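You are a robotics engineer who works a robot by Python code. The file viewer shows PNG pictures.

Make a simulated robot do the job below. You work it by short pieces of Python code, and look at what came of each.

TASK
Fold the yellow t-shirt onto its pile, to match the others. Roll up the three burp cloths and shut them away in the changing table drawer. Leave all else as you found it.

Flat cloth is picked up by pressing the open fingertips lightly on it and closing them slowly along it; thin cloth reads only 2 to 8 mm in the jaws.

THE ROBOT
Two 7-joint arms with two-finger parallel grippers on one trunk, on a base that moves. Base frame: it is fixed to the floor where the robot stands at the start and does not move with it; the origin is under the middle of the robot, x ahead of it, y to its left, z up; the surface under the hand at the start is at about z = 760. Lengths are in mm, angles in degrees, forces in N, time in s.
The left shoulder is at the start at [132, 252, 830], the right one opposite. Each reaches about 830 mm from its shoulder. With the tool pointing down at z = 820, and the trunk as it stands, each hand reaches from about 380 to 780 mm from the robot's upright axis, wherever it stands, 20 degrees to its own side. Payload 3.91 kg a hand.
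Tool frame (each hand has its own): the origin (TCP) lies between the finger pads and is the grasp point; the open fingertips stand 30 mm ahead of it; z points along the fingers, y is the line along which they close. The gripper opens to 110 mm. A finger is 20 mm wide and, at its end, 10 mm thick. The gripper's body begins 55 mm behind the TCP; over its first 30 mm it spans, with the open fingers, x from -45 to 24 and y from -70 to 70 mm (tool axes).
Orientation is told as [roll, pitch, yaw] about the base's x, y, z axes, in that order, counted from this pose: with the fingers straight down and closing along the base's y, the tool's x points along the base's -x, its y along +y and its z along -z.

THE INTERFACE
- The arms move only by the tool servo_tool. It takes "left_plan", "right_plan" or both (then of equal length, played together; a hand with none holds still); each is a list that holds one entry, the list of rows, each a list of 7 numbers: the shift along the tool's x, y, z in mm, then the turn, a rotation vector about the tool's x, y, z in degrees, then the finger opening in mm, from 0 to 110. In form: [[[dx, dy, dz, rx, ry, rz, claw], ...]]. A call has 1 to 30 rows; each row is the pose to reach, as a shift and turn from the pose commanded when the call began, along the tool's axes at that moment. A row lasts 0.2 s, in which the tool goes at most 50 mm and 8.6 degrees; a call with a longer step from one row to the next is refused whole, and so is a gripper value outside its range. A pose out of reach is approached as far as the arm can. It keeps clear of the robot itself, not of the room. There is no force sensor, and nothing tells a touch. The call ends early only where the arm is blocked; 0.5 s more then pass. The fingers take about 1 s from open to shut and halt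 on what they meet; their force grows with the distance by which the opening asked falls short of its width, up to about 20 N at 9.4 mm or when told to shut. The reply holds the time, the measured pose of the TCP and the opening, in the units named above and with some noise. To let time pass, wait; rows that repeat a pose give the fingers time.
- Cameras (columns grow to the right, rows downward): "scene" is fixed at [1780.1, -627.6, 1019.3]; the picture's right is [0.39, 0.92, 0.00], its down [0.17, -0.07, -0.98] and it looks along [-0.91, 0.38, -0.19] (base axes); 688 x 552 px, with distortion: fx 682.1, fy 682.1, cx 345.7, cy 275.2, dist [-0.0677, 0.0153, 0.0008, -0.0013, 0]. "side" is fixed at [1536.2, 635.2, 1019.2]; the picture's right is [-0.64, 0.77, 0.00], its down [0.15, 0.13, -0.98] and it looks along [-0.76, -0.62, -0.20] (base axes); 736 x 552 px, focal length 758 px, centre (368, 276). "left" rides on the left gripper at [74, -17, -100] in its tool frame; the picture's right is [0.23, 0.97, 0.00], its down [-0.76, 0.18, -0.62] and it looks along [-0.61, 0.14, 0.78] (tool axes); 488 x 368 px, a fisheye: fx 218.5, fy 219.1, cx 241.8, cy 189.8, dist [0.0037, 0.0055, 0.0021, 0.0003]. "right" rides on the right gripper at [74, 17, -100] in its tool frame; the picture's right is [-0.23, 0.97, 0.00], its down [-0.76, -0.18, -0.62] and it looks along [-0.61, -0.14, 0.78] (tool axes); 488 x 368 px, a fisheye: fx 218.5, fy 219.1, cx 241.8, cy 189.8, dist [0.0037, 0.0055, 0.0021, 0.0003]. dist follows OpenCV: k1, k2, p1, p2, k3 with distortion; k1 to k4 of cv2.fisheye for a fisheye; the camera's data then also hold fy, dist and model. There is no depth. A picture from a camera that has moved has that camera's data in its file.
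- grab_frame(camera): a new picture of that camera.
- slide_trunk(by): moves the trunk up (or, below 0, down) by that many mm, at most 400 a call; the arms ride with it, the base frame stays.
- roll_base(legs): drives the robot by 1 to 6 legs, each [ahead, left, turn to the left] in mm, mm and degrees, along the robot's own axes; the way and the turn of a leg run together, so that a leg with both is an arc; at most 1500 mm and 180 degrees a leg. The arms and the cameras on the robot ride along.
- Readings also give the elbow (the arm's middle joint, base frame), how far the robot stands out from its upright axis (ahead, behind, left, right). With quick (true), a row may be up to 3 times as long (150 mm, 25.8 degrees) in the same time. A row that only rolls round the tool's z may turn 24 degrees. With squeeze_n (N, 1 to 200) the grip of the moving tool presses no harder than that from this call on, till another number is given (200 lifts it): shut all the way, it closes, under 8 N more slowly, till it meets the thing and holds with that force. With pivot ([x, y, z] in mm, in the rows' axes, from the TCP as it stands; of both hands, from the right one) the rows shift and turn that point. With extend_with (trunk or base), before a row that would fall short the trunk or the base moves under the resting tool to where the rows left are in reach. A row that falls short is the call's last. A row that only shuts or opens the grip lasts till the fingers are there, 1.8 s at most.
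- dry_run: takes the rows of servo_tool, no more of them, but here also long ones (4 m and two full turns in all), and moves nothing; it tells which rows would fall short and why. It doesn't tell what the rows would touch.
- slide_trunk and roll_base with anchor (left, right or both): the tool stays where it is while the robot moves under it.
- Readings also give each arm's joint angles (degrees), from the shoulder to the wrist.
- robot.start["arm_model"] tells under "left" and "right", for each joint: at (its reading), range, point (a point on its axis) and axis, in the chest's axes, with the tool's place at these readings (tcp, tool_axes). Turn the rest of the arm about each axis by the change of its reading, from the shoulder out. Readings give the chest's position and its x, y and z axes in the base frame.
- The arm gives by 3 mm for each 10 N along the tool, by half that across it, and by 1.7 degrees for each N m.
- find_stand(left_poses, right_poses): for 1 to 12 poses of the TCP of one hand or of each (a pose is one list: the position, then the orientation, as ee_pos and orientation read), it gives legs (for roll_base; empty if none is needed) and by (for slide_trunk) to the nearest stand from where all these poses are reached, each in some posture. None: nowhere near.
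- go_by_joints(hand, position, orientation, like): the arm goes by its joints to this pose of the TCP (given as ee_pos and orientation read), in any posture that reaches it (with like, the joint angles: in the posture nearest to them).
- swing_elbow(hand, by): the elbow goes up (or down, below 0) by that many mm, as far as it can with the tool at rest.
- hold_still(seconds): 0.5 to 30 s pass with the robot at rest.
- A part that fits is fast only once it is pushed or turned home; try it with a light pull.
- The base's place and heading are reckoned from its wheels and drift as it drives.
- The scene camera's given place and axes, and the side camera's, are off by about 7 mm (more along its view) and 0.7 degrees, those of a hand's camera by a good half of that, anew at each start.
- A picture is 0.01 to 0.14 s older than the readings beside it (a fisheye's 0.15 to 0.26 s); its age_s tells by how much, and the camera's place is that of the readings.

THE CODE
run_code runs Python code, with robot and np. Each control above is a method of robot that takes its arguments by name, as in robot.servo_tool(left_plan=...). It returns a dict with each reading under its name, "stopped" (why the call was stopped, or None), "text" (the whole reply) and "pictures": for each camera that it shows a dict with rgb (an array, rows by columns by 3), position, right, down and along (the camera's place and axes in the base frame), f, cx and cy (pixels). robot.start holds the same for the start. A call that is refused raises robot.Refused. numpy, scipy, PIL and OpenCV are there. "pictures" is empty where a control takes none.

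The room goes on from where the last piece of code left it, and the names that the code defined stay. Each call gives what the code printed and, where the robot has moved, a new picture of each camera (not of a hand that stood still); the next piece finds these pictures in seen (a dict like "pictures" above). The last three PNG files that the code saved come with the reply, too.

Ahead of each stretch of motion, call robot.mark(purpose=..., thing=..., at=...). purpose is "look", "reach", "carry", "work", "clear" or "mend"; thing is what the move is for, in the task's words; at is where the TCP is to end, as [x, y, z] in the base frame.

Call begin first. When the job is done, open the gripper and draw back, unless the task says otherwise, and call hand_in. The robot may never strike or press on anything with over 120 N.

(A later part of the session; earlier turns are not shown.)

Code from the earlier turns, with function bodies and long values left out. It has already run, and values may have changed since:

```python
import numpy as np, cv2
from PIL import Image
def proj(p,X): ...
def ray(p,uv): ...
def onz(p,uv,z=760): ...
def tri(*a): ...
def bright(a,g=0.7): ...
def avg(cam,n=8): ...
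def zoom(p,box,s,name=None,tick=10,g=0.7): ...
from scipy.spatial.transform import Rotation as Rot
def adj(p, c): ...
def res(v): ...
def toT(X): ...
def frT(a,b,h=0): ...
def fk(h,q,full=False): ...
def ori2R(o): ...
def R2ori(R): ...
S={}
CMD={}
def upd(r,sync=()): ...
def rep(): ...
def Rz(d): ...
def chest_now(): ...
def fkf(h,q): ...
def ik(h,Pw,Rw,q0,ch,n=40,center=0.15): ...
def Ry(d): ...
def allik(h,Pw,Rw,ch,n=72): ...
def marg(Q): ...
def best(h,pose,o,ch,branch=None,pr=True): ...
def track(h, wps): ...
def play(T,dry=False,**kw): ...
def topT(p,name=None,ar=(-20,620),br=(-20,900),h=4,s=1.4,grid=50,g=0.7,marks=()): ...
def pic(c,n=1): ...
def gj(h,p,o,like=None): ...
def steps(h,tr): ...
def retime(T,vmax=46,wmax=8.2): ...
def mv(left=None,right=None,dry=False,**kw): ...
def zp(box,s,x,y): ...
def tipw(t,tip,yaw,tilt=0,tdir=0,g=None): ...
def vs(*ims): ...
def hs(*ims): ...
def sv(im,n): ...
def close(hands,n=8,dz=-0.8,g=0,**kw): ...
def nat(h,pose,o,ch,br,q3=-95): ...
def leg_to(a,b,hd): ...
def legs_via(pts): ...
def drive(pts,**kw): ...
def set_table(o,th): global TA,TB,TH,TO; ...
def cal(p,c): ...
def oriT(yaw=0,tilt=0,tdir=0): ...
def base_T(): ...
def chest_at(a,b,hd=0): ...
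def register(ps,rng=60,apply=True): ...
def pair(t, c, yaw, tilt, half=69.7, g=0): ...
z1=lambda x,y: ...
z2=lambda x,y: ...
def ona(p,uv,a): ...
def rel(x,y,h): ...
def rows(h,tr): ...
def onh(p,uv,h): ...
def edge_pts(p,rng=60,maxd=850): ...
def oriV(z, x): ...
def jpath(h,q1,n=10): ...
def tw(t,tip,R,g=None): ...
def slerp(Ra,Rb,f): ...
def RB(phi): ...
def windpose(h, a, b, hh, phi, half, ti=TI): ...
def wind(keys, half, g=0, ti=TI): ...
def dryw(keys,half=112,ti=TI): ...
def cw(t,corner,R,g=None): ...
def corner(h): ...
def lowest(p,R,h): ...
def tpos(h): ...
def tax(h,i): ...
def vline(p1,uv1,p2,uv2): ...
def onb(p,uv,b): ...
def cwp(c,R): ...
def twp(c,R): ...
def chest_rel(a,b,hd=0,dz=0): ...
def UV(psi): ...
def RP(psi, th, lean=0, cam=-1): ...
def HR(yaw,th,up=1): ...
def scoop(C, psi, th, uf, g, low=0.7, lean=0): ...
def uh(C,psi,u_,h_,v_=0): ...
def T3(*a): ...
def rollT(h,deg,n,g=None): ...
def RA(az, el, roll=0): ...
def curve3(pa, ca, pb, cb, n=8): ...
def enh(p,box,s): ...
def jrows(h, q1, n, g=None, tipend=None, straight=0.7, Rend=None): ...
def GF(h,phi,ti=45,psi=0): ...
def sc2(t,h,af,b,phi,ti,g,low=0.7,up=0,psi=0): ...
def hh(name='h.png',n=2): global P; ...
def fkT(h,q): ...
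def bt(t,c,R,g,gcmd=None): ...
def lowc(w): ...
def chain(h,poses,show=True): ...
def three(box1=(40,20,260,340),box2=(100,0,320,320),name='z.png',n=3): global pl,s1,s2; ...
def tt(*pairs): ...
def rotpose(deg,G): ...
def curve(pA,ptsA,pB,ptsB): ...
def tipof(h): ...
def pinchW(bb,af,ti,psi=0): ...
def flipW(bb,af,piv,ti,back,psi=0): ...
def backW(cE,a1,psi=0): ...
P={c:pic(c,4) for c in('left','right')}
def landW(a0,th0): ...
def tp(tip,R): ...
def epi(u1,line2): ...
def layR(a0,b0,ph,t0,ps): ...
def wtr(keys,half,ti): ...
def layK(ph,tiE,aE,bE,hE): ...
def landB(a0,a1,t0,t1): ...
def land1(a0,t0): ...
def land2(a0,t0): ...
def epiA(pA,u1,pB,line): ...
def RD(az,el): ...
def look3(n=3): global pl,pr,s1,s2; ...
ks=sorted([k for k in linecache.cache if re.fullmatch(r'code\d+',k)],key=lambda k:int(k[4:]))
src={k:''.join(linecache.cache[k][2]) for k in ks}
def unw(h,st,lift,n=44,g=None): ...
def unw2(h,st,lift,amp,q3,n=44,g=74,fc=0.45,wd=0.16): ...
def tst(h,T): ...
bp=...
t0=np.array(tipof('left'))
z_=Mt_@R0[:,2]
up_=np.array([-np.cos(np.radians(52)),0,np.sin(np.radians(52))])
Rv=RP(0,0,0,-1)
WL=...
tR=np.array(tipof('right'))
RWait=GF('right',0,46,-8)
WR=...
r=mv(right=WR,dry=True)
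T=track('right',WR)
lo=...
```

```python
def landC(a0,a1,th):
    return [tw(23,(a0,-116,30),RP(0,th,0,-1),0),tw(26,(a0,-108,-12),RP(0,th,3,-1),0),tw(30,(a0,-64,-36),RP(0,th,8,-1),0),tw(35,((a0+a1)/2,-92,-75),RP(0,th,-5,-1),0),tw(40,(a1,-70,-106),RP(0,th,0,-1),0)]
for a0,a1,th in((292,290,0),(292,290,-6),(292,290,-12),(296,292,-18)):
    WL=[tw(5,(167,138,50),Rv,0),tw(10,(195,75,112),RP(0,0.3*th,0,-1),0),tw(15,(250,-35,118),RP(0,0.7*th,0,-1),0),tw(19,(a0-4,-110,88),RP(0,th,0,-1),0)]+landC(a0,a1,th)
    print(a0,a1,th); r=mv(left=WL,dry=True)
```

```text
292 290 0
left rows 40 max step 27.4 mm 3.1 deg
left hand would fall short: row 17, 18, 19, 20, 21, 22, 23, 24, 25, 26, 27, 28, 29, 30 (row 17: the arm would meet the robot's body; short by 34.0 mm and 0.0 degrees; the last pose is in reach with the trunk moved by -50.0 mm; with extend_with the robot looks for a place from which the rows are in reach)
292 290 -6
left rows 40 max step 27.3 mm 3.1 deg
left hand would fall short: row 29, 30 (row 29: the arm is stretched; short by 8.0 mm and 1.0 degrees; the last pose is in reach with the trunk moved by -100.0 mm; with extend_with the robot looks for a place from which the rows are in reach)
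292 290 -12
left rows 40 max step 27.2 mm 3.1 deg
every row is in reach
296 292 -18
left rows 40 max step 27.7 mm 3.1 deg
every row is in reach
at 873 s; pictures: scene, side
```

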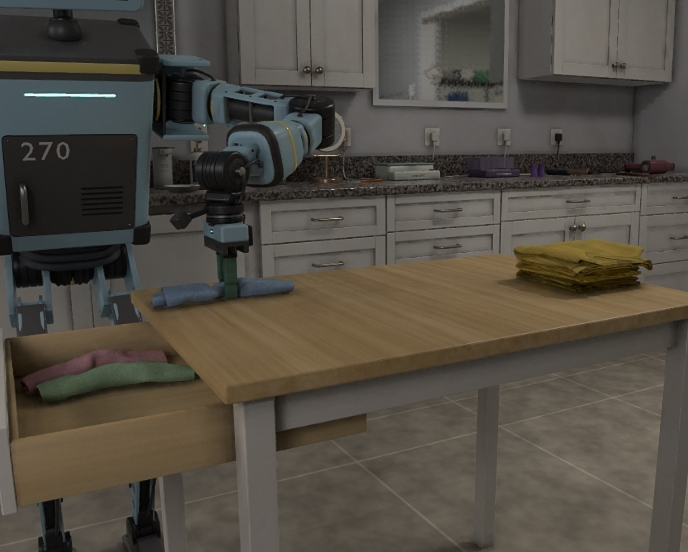

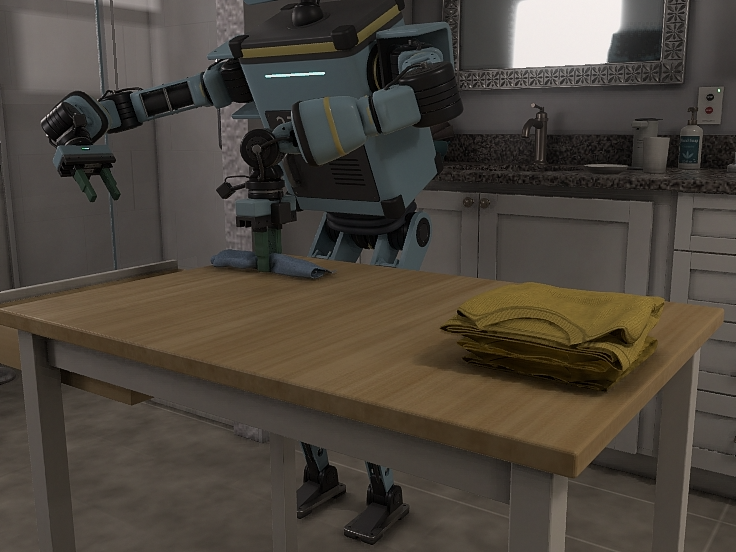

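```python
th=-11
WL=[tw(5,(167,138,46),Rv,0),tw(11,(195,75,112),RP(0,0.3*th,0,-1),0),tw(17,(250,-35,118),RP(0,0.7*th,0,-1),0),tw(22,(288,-108,90),RP(0,th,0,-1),0)]
r=mv(left=WL,dry=True)
if 'every row' in r['text']:
    robot.mark(purpose='carry',thing='blue burp cloth',at=frT(*WL[-1][1]).tolist())
    mv(left=WL); rep()
    hh(n=3); s1=pic('scene',4); s2=pic('side',4)
    Image.fromarray(np.hstack([zoom(s1,(0,200,190,380),5),zoom(s2,(30,140,220,320),5)])).save('z.png')
```

```text
left rows 22 max step 22.4 mm 0.8 deg
every row is in reach
left T [ 283.  -110.2  114.6] cmd [ 282.3 -108.   119.4] ori [-10.3, -0.4, 91.1] open 8.6 q [111, -4, -95, 56, 79, -78, 152] elb [ 69. 137. 341.]
right T [ 196.5 -299.7  137. ] cmd [ 197.  -301.4  136.8] ori [0.2, 46.1, -96.4] open 42.1 q [89, 60, -71, 98, 114, -57, 120] elb [ -90. -590.  298.]
t 878.3 stopped None base [159.2, -659.4, 1.0] chest [205.0, -658.0, 1146.7] trunk [-401.0, 114.0] out [650.0, 291.0, 310.0, 599.0]
at 879 s; pictures: scene, left, side, h.png, z.png
```

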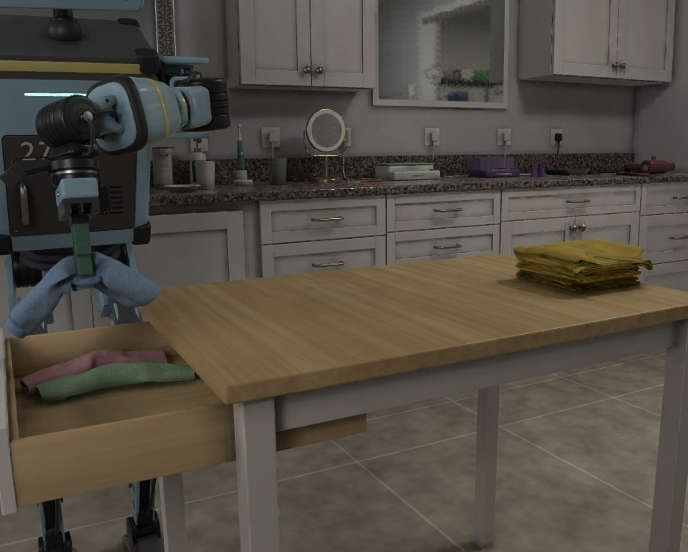

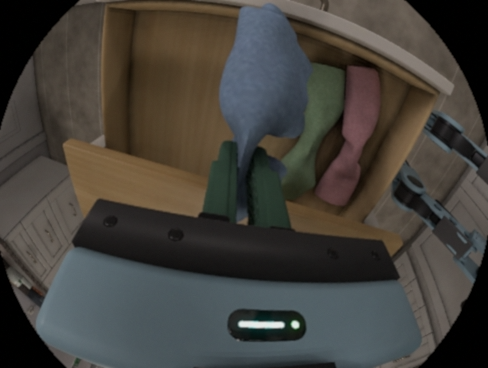

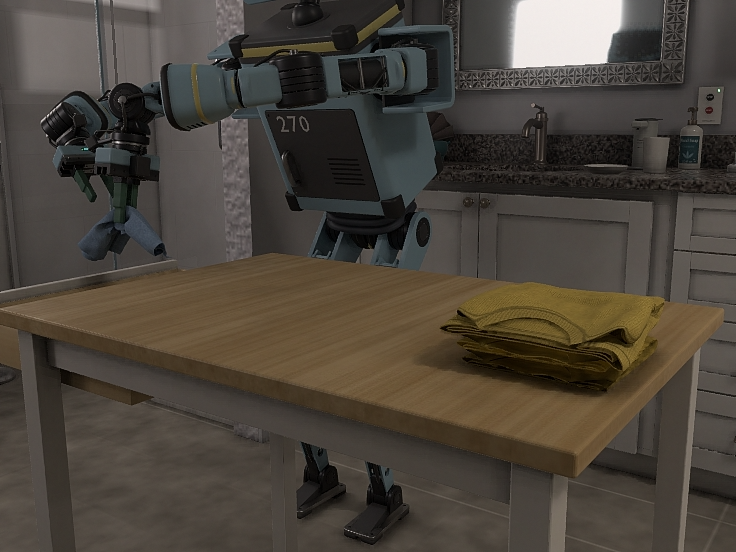

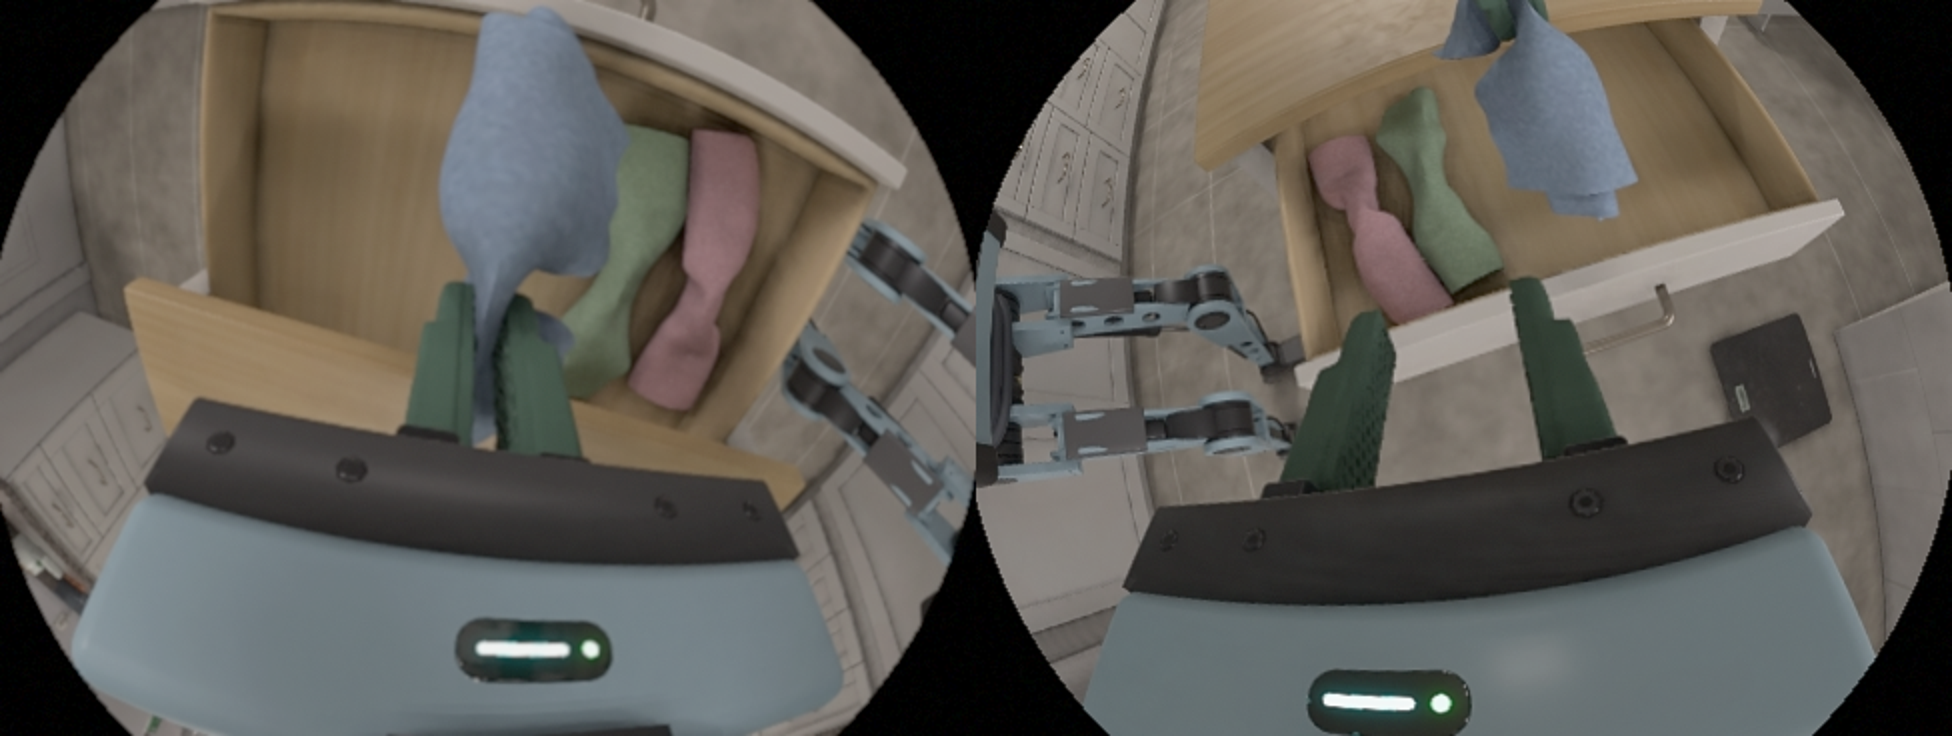

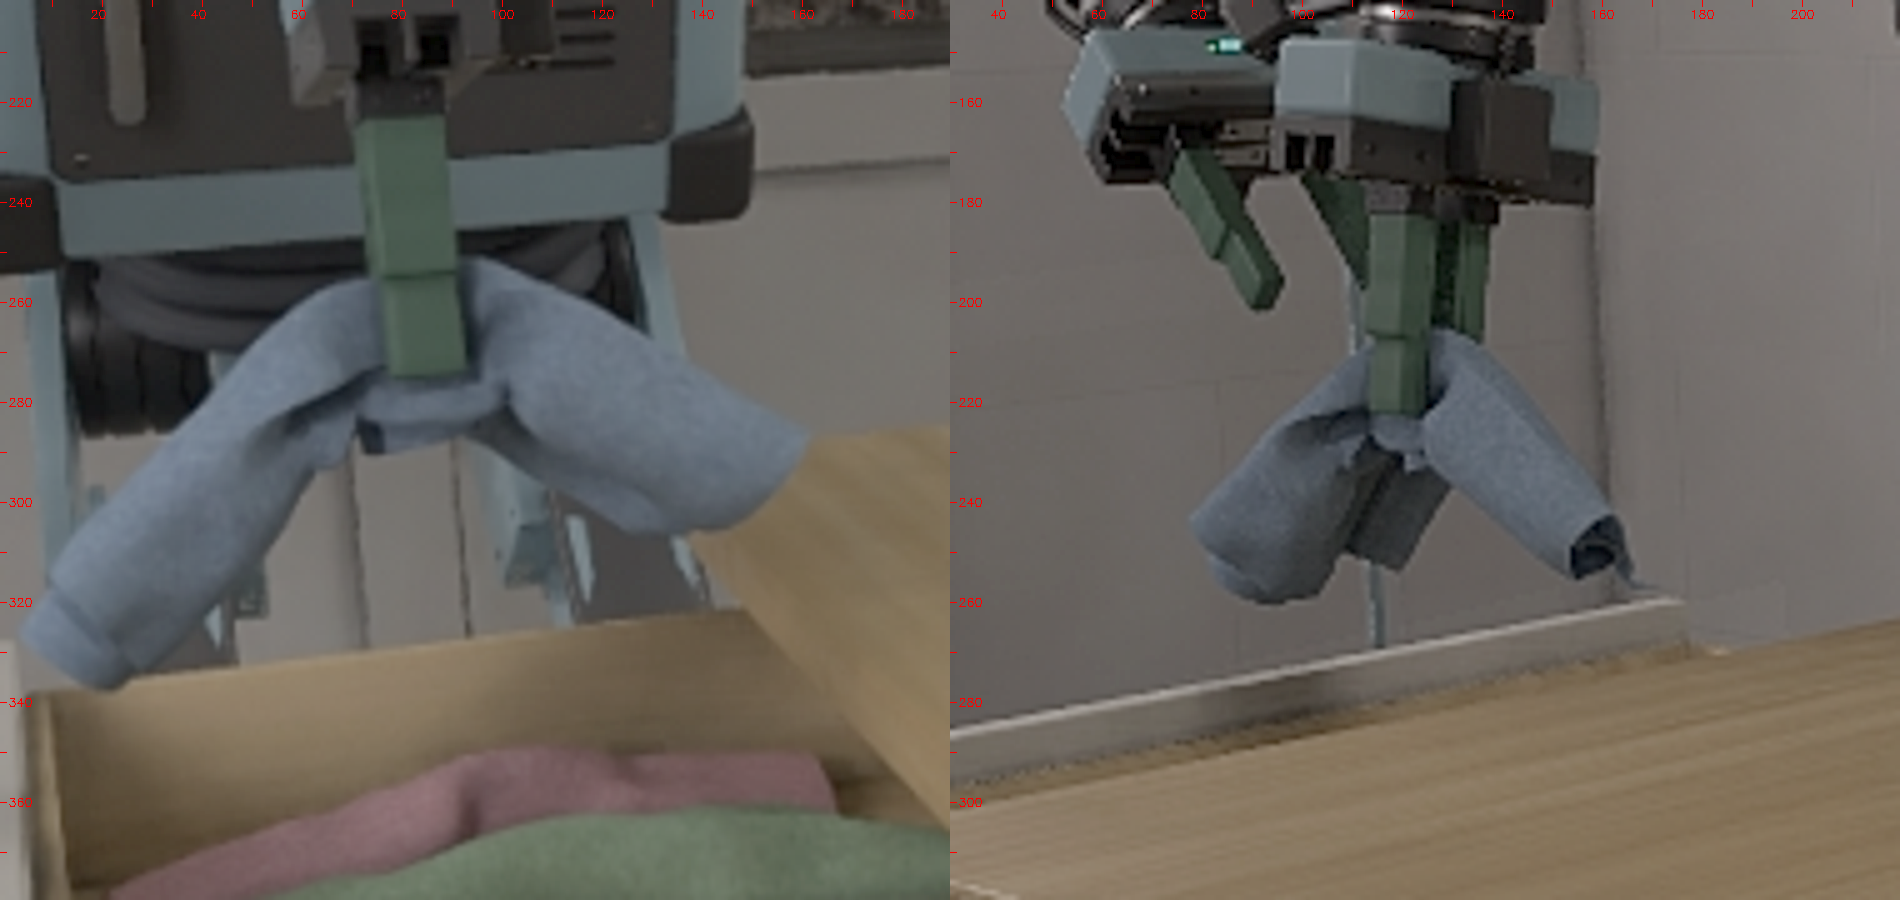

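```python
pl=P['left']; pr=P['right']
print('tips',toT(np.array(S['left_ee_pos'])+30*ori2R(S['left_orientation'])[:,2]))
print('right tip',tt((s1,(4,326)),(pl,(272,4))),tt((s1,(4,326)),(pr,(313,108))))
print('right low',tt((s1,(20,337)),(s2,(93,260))))
print('left outer top',tt((s1,(161,287)),(s2,(160,243))))
print('left low',tt((s1,(142,305)),(s2,(155,255))))
print('left flap corner',tt((s1,(127,305)),(s2,(170,258))),tt((s1,(133,305)),(s2,(168,258))))
print('belly',tt((s1,(80,290)),(s2,(121,233))))
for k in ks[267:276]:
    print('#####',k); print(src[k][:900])
Image.fromarray(np.hstack([topT(pl,ar=(60,420),br=(-240,100),s=2.6,h=-104,grid=25),topT(pr,ar=(60,420),br=(-240,100),s=2.6,h=-104,grid=25)])).save('t.png')
```

```text
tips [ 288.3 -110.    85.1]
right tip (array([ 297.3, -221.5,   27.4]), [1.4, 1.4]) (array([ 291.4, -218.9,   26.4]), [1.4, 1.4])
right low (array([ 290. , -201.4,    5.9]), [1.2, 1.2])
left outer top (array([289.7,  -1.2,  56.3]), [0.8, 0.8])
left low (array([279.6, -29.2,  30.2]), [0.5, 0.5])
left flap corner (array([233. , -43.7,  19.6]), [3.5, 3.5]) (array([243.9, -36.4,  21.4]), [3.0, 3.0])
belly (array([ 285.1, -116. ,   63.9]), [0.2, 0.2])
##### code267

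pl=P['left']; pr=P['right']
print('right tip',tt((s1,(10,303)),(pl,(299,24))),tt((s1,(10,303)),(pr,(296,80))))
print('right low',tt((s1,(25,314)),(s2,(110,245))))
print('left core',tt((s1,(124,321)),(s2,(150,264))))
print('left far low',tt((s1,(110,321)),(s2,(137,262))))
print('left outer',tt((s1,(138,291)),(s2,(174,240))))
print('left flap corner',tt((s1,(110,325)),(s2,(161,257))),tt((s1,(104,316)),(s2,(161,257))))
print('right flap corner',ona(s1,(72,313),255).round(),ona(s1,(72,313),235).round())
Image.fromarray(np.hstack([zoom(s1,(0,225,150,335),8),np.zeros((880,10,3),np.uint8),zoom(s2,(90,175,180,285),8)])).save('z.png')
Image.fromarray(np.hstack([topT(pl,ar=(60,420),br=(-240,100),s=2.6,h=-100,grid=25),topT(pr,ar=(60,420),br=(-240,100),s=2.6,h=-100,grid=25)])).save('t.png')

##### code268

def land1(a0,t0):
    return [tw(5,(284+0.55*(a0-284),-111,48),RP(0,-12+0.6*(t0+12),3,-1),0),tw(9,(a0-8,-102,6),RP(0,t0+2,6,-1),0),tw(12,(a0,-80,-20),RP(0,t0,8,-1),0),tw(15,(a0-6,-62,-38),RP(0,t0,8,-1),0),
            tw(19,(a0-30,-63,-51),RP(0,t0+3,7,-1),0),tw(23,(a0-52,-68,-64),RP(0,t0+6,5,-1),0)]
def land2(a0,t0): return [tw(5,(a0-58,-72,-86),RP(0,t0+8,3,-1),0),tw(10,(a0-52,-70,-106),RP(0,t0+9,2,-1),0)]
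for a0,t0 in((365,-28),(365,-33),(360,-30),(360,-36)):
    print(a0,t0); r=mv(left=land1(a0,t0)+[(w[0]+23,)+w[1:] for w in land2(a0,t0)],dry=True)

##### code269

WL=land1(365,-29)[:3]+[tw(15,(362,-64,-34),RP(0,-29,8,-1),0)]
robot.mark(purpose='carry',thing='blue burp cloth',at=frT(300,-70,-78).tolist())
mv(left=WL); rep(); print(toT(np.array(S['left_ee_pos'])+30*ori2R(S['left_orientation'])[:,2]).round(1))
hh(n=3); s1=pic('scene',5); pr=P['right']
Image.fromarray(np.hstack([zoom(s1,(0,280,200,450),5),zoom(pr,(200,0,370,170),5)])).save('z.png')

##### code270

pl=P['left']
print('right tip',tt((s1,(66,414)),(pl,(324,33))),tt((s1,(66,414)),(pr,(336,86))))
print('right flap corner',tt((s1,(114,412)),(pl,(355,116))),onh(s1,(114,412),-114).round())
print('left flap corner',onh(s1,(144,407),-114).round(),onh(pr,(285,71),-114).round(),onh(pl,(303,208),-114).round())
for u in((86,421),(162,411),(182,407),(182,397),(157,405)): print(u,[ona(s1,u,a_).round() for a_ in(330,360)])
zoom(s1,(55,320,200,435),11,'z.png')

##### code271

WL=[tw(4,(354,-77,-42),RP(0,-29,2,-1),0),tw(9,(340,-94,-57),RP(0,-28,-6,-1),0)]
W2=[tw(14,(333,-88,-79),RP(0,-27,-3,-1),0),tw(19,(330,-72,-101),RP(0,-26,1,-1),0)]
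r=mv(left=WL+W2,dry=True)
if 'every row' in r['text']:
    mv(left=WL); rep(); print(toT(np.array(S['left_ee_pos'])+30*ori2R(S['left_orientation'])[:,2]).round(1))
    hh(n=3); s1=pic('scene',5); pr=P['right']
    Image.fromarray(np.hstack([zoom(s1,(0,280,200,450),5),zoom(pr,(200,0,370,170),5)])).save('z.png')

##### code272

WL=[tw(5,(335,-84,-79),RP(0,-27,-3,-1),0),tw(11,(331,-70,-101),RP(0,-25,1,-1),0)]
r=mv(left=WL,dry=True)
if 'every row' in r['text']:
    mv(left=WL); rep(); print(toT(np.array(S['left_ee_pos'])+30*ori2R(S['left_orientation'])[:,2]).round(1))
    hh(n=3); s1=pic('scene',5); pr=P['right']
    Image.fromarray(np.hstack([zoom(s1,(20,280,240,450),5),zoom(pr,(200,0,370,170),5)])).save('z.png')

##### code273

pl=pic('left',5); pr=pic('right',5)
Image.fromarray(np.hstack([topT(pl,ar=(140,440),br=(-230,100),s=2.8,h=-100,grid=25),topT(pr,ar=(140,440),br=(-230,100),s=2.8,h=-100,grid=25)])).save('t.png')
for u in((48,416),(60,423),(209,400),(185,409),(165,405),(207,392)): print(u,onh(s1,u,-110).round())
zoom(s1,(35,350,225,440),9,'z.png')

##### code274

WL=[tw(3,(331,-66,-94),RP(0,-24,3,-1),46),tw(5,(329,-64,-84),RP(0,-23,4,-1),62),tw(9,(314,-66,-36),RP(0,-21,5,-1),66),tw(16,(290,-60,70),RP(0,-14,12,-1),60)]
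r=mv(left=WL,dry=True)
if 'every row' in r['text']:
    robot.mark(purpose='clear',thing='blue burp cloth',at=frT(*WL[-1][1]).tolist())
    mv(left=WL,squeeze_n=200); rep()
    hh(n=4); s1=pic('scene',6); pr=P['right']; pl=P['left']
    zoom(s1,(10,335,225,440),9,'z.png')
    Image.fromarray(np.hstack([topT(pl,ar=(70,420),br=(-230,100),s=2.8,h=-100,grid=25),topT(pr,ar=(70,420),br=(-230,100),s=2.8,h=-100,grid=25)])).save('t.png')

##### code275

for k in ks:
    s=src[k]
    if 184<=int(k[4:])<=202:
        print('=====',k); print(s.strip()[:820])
at 879 s; pictures: t.png
```

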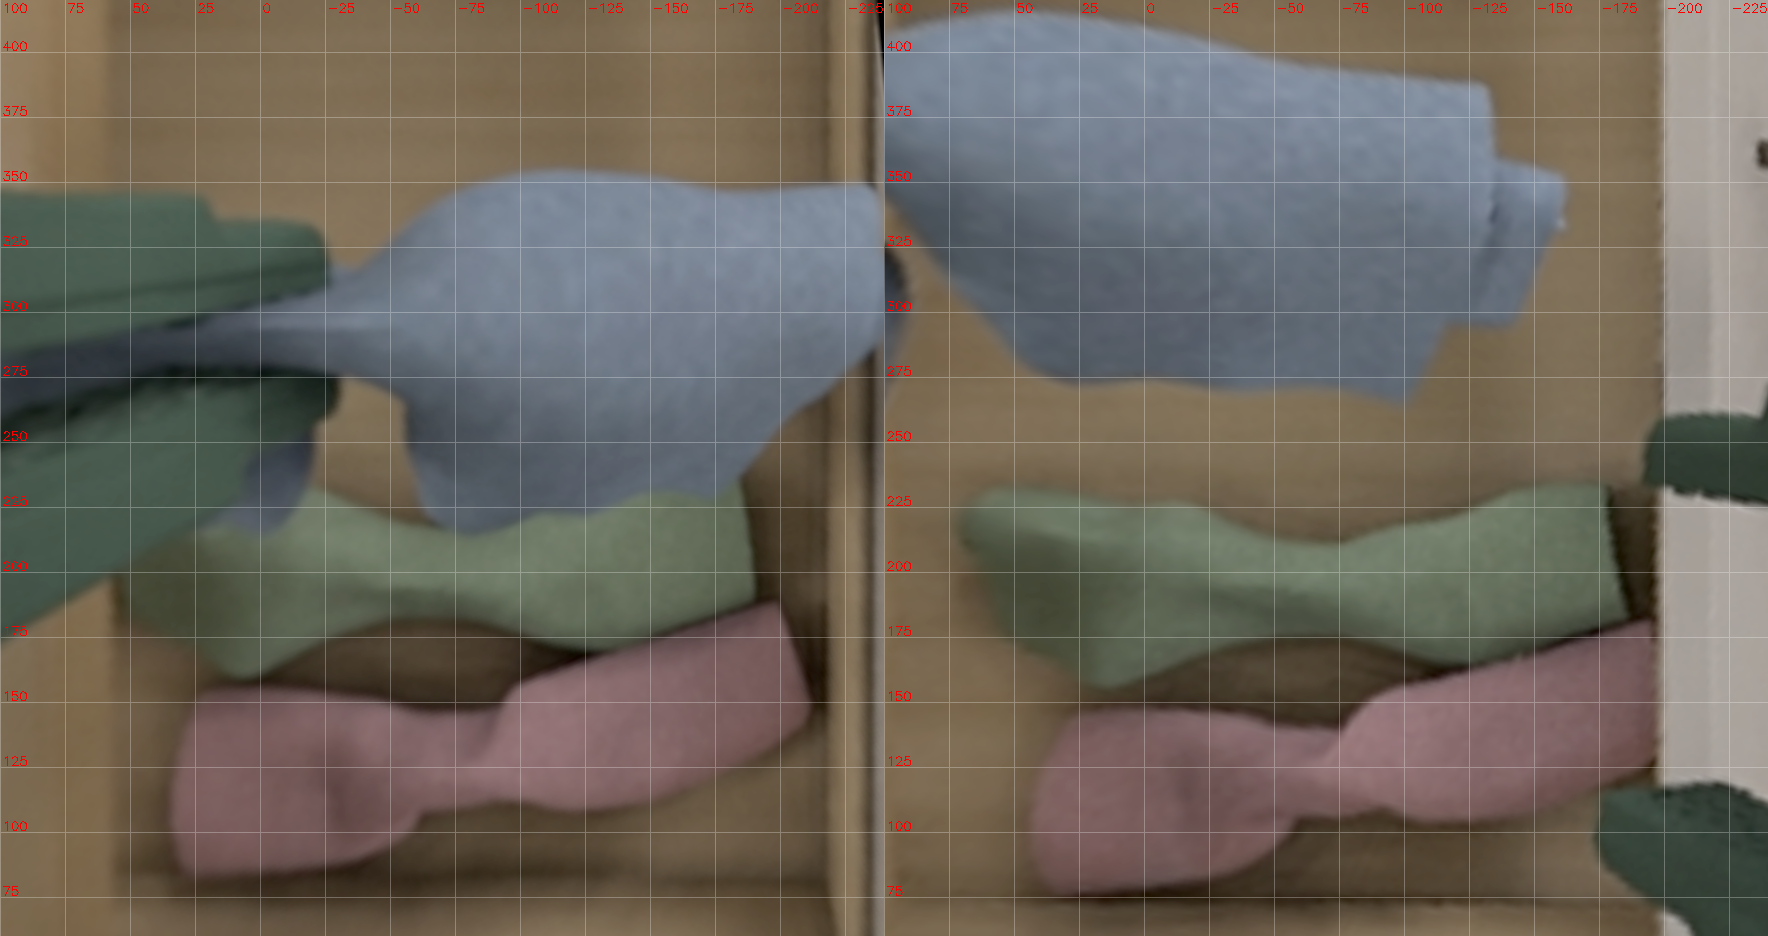

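```python
def act(t,a,b,h,th,ln,g=0): return tw(t,(a,b+2,h+5),RP(0,th,ln,-1),g)
W1=[act(5,291,-109,50,-12,-11),act(9,294,-108,16,-13,-15),act(12,295,-99,-6,-14,-8),act(16,296,-97,-34,-14,3)]
W2=[act(5,296,-87,-60,-14,8),act(10,296,-73,-87,-14,5),act(14,296,-68,-103,-14,2)]
r=mv(left=W1+[(w[0]+16,)+w[1:] for w in W2],dry=True)
if 'every row' in r['text']:
    robot.mark(purpose='carry',thing='blue burp cloth',at=frT(*W2[-1][1]).tolist())
    mv(left=W1); rep(); print(toT(np.array(S['left_ee_pos'])+30*ori2R(S['left_orientation'])[:,2]).round(1))
    hh(n=3); s1=pic('scene',5); pr=P['right']
    Image.fromarray(np.hstack([zoom(s1,(0,280,200,450),5),zoom(pr,(180,0,350,170),5)])).save('z.png')
```

```text
left rows 30 max step 9.0 mm 3.2 deg
every row is in reach
left T [287.4 -99.2  -3.8] cmd [288.8 -96.6   0.1] ori [-13.4, -3.1, 91.7] open 8.9 q [100, -8, -100, 44, 70, -68, 149] elb [ 47. 111. 276.]
right T [ 196.4 -299.8  136.8] cmd [ 197.  -301.4  136.8] ori [0.2, 46.1, -96.5] open 42.1 q [89, 60, -71, 98, 114, -57, 120] elb [ -90. -590.  298.]
t 882.5 stopped None base [159.2, -659.4, 1.0] chest [205.1, -658.2, 1146.2] trunk [-401.0, 114.0] out [653.0, 291.0, 314.0, 600.0]
[294.3 -97.6 -32.9]
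at 883 s; pictures: scene, left, side, h.png, z.png
```

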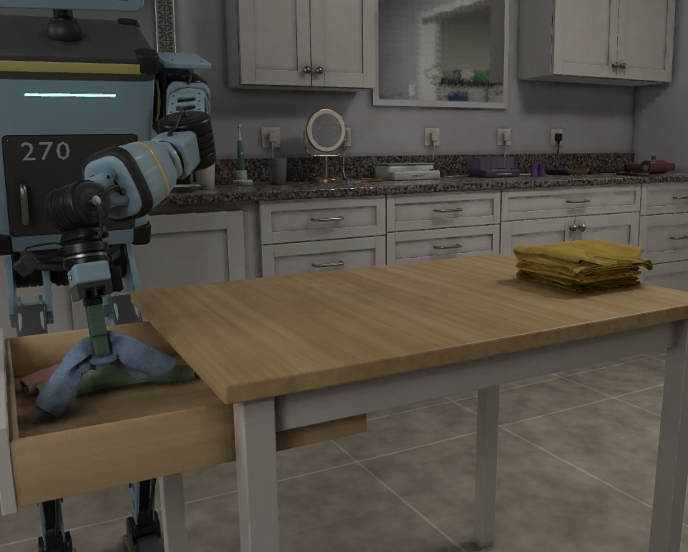

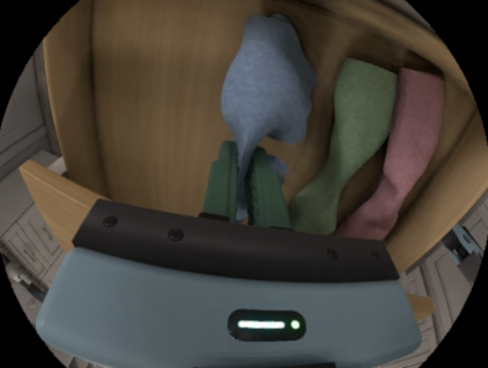

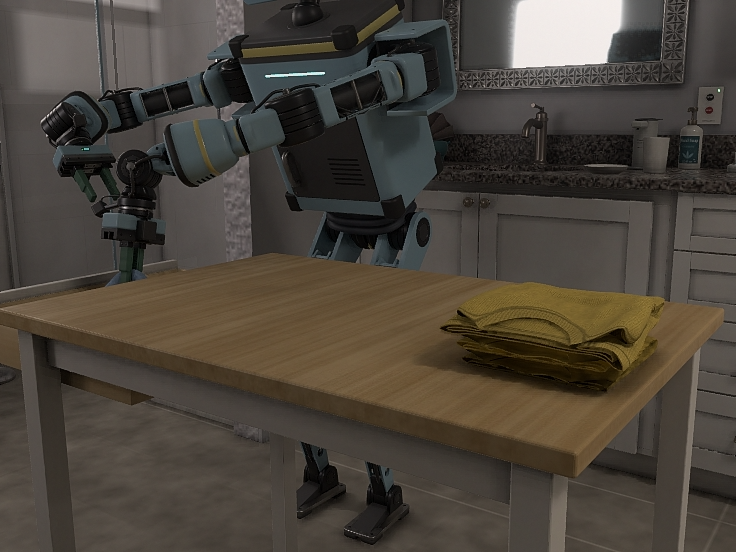

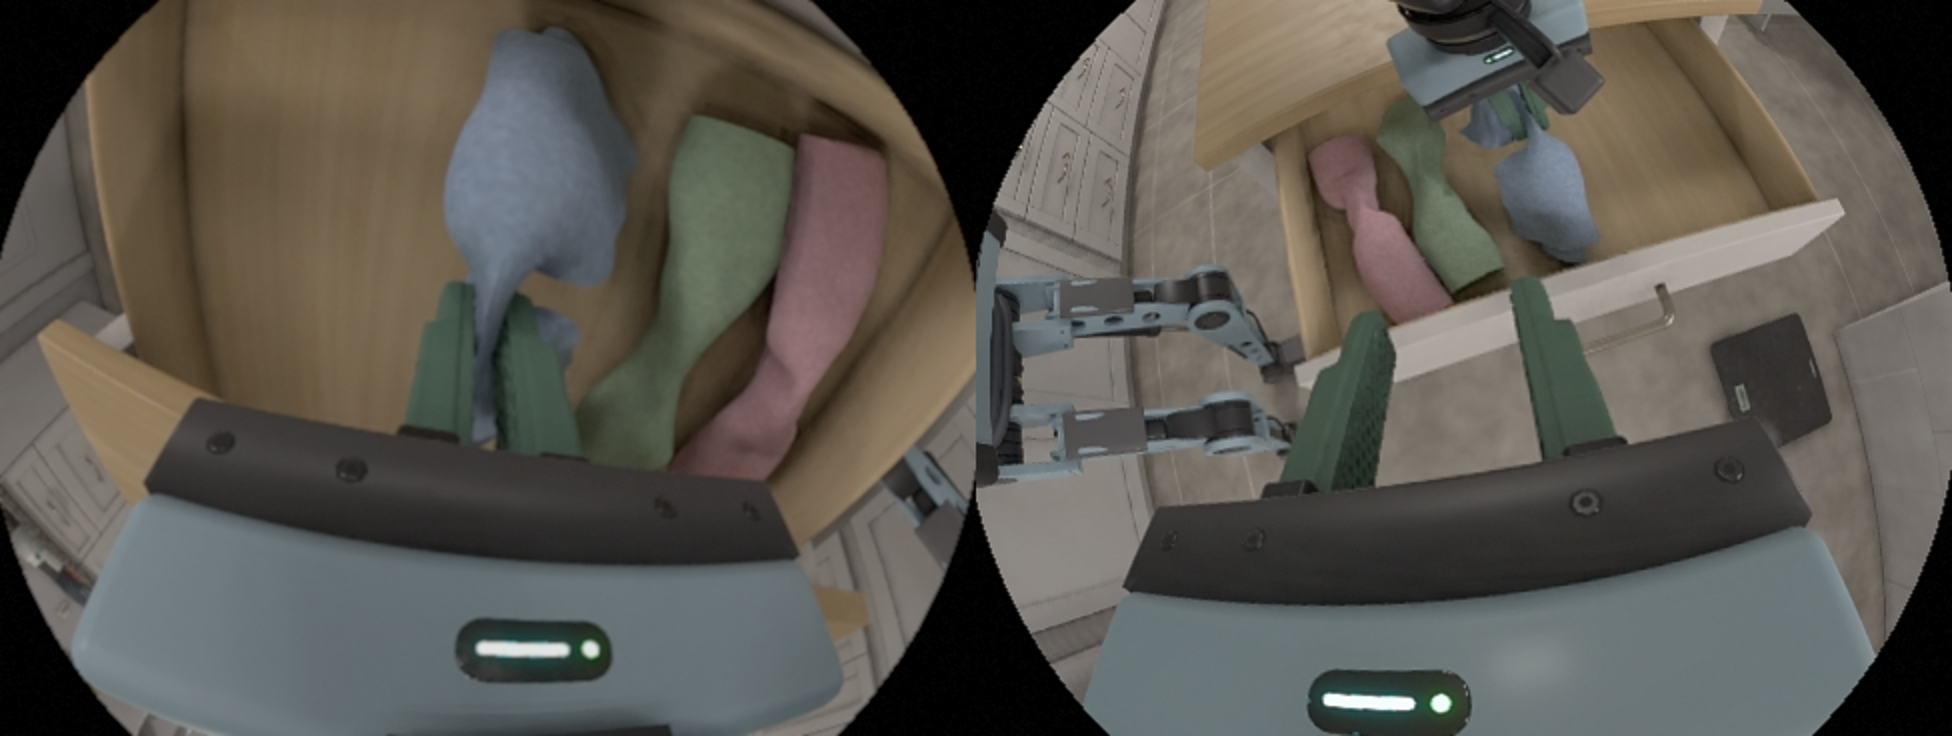

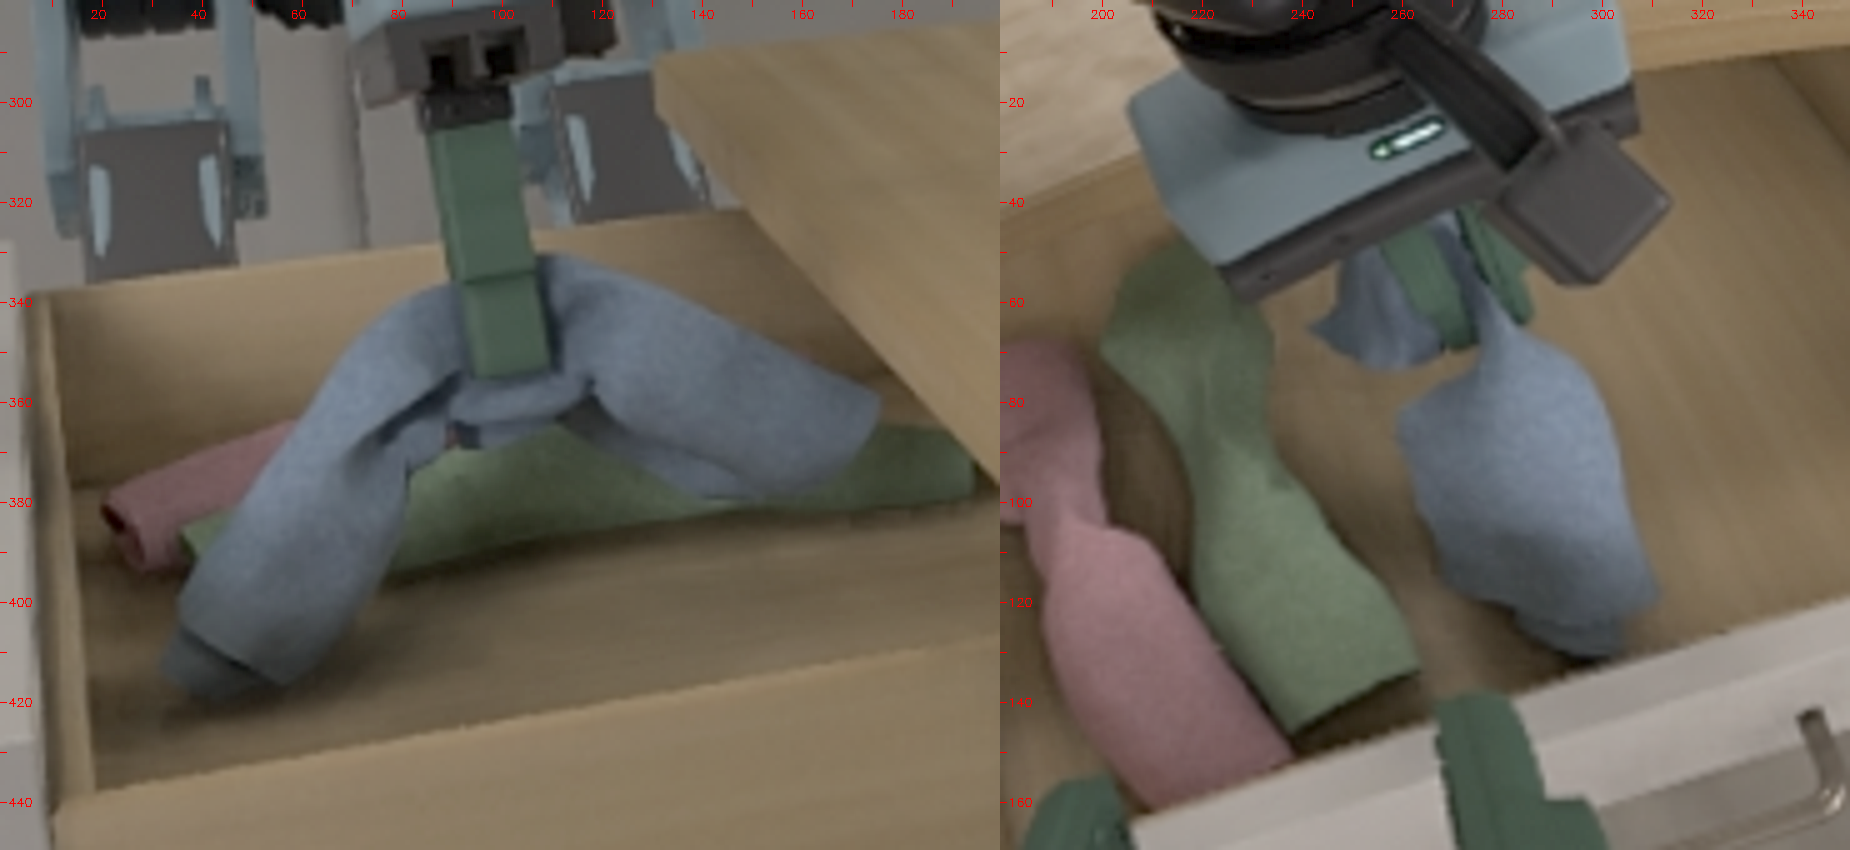

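```python
W2=[act(4,296,-86,-48,-14,6),act(8,297,-74,-66,-14,8),act(12,297,-66,-87,-14,7),act(16,297,-65,-103,-14,4)]
r=mv(left=W2,dry=True)
if 'every row' in r['text']:
    robot.mark(purpose='carry',thing='blue burp cloth',at=frT(*W2[-1][1]).tolist())
    mv(left=W2); rep(); print(toT(np.array(S['left_ee_pos'])+30*ori2R(S['left_orientation'])[:,2]).round(1))
    hh(n=3); s1=pic('scene',5); pr=P['right']
    zoom(s1,(10,330,220,440),9,'z.png')
```

```text
left rows 16 max step 6.0 mm 0.9 deg
every row is in reach
left T [287.5 -66.1 -73.1] cmd [289.8 -65.1 -69. ] ori [-13.4, -4.2, 91.5] open 8.9 q [92, -9, -101, 34, 67, -61, 144] elb [ 34. 106. 241.]
right T [ 196.5 -299.7  136.8] cmd [ 197.  -301.4  136.8] ori [0.2, 46.1, -96.5] open 42.1 q [89, 60, -71, 98, 114, -57, 120] elb [ -90. -590.  298.]
t 886.8 stopped None base [159.1, -659.4, 1.0] chest [205.1, -658.0, 1146.2] trunk [-401.0, 114.0] out [653.0, 291.0, 315.0, 599.0]
[ 294.4  -64.  -102.2]
at 887 s; pictures: scene, left, side, h.png, z.png
```

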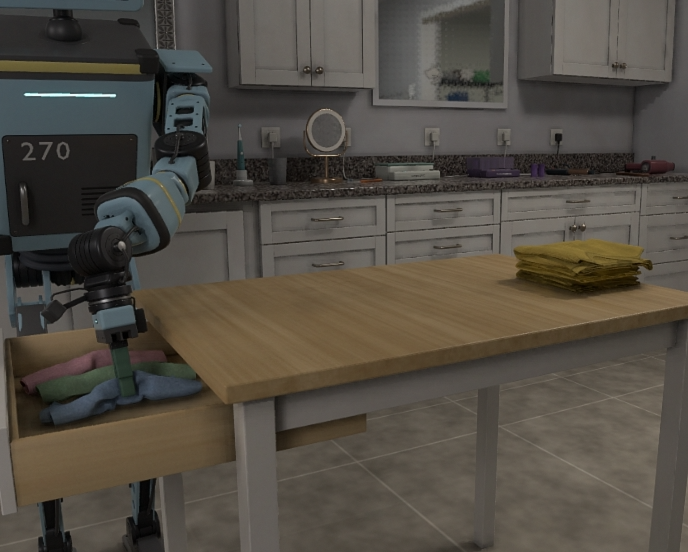

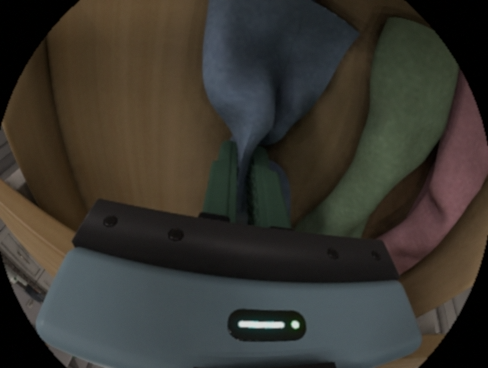

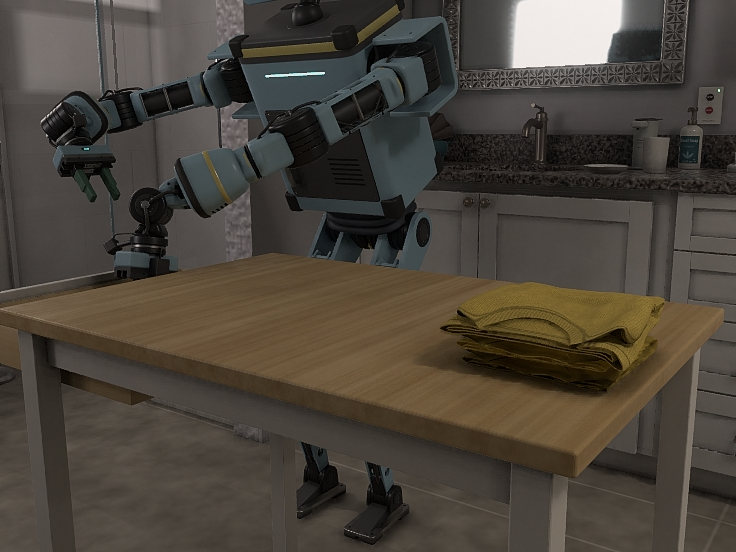

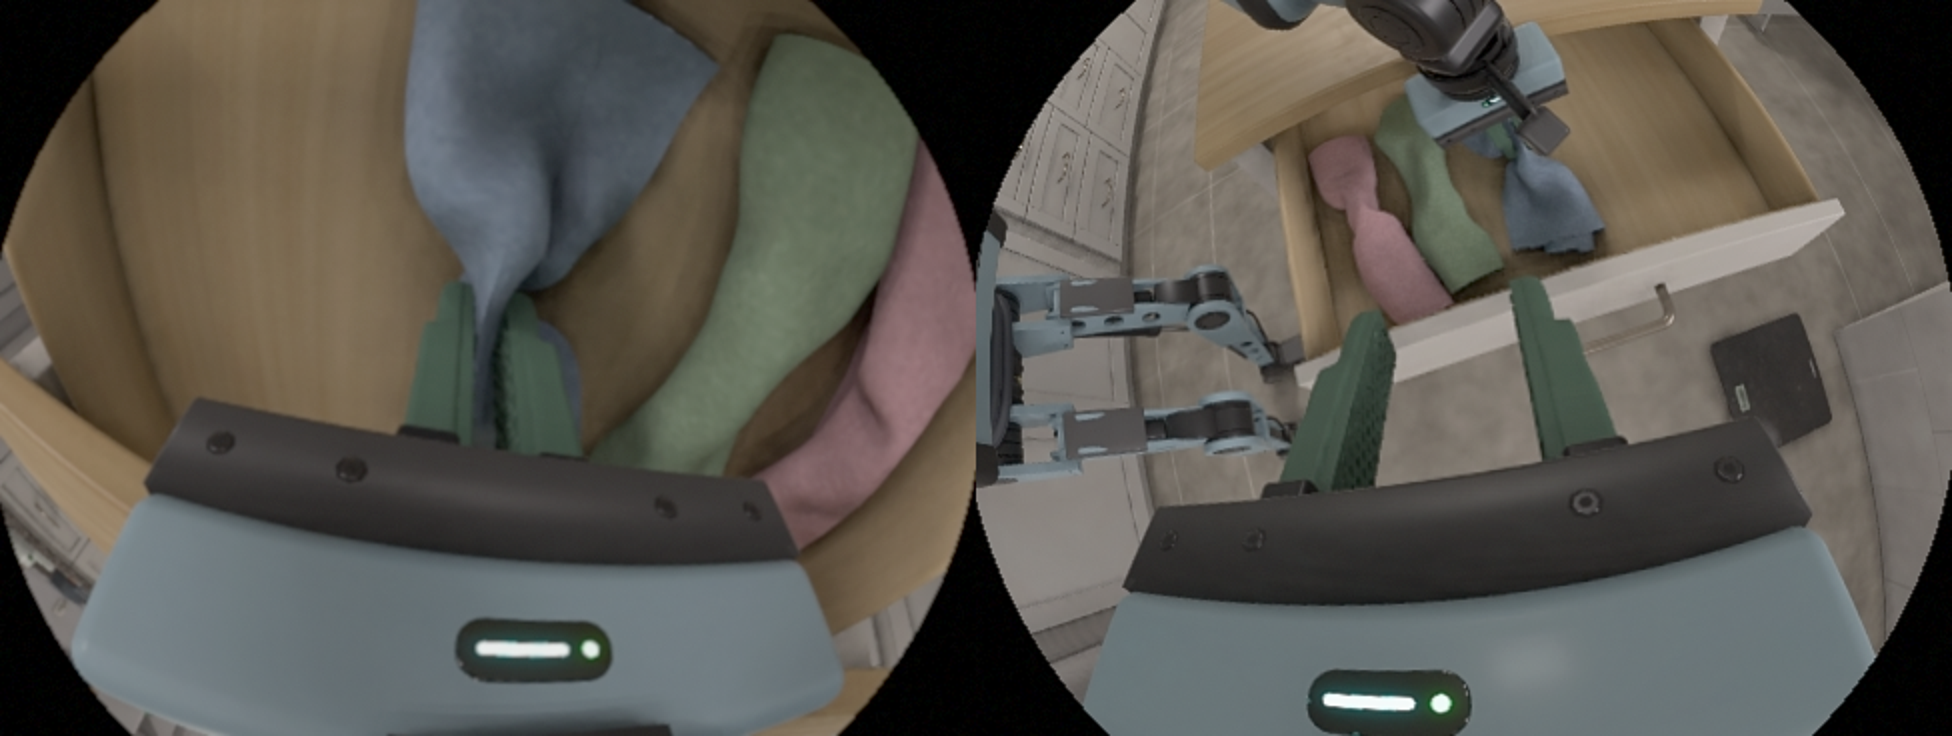

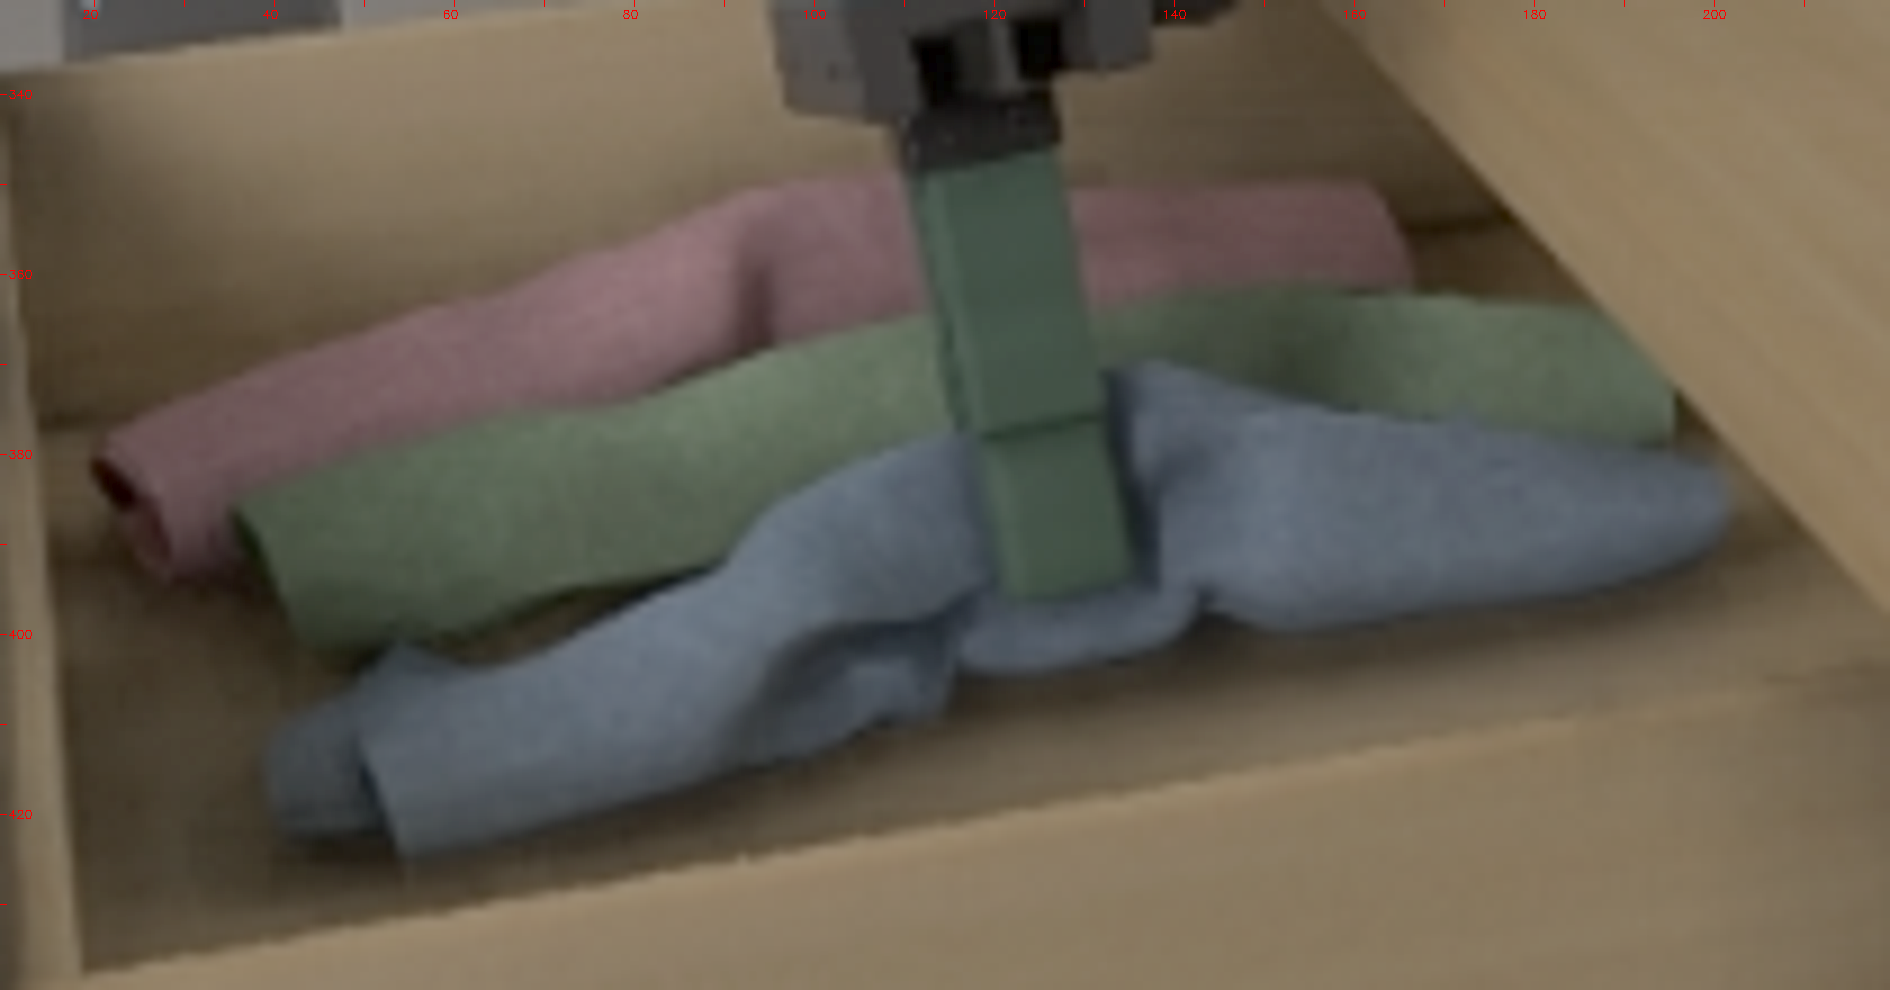

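```python
WL=[act(3,297,-65,-97,-13,4,40),act(5,295,-65,-86,-13,4,54),act(9,286,-66,-36,-12,6,58),act(15,268,-52,66,-9,12,56)]
r=mv(left=WL,dry=True)
if 'every row' in r['text']:
    robot.mark(purpose='clear',thing='blue burp cloth',at=frT(*WL[-1][1]).tolist())
    mv(left=WL,squeeze_n=200); rep()
    hh(n=4); s1=pic('scene',6); pr=P['right']; pl=P['left']
    zoom(s1,(10,335,225,440),9,'z.png')
    Image.fromarray(np.hstack([topT(pl,ar=(70,380),br=(-230,100),s=2.9,h=-102,grid=25),topT(pr,ar=(70,380),br=(-230,100),s=2.9,h=-102,grid=25)])).save('t.png')
```

```text
left rows 15 max step 21.4 mm 1.3 deg
every row is in reach
left T [263.9 -58.6  96.2] cmd [263.4 -56.2 100. ] ori [-8.3, -12.0, 92.5] open 56.0 q [111, 0, -99, 62, 76, -86, 155] elb [ 72. 153. 338.]
right T [ 196.4 -299.8  136.7] cmd [ 197.  -301.4  136.8] ori [0.2, 46.1, -96.5] open 42.1 q [89, 60, -71, 98, 114, -57, 120] elb [ -90. -590.  298.]
t 890.5 stopped None base [159.2, -659.4, 1.0] chest [205.2, -658.1, 1146.1] trunk [-401.0, 114.0] out [635.0, 291.0, 309.0, 600.0]
at 891 s; pictures: scene, left, side, h.png, z.png, t.png
```

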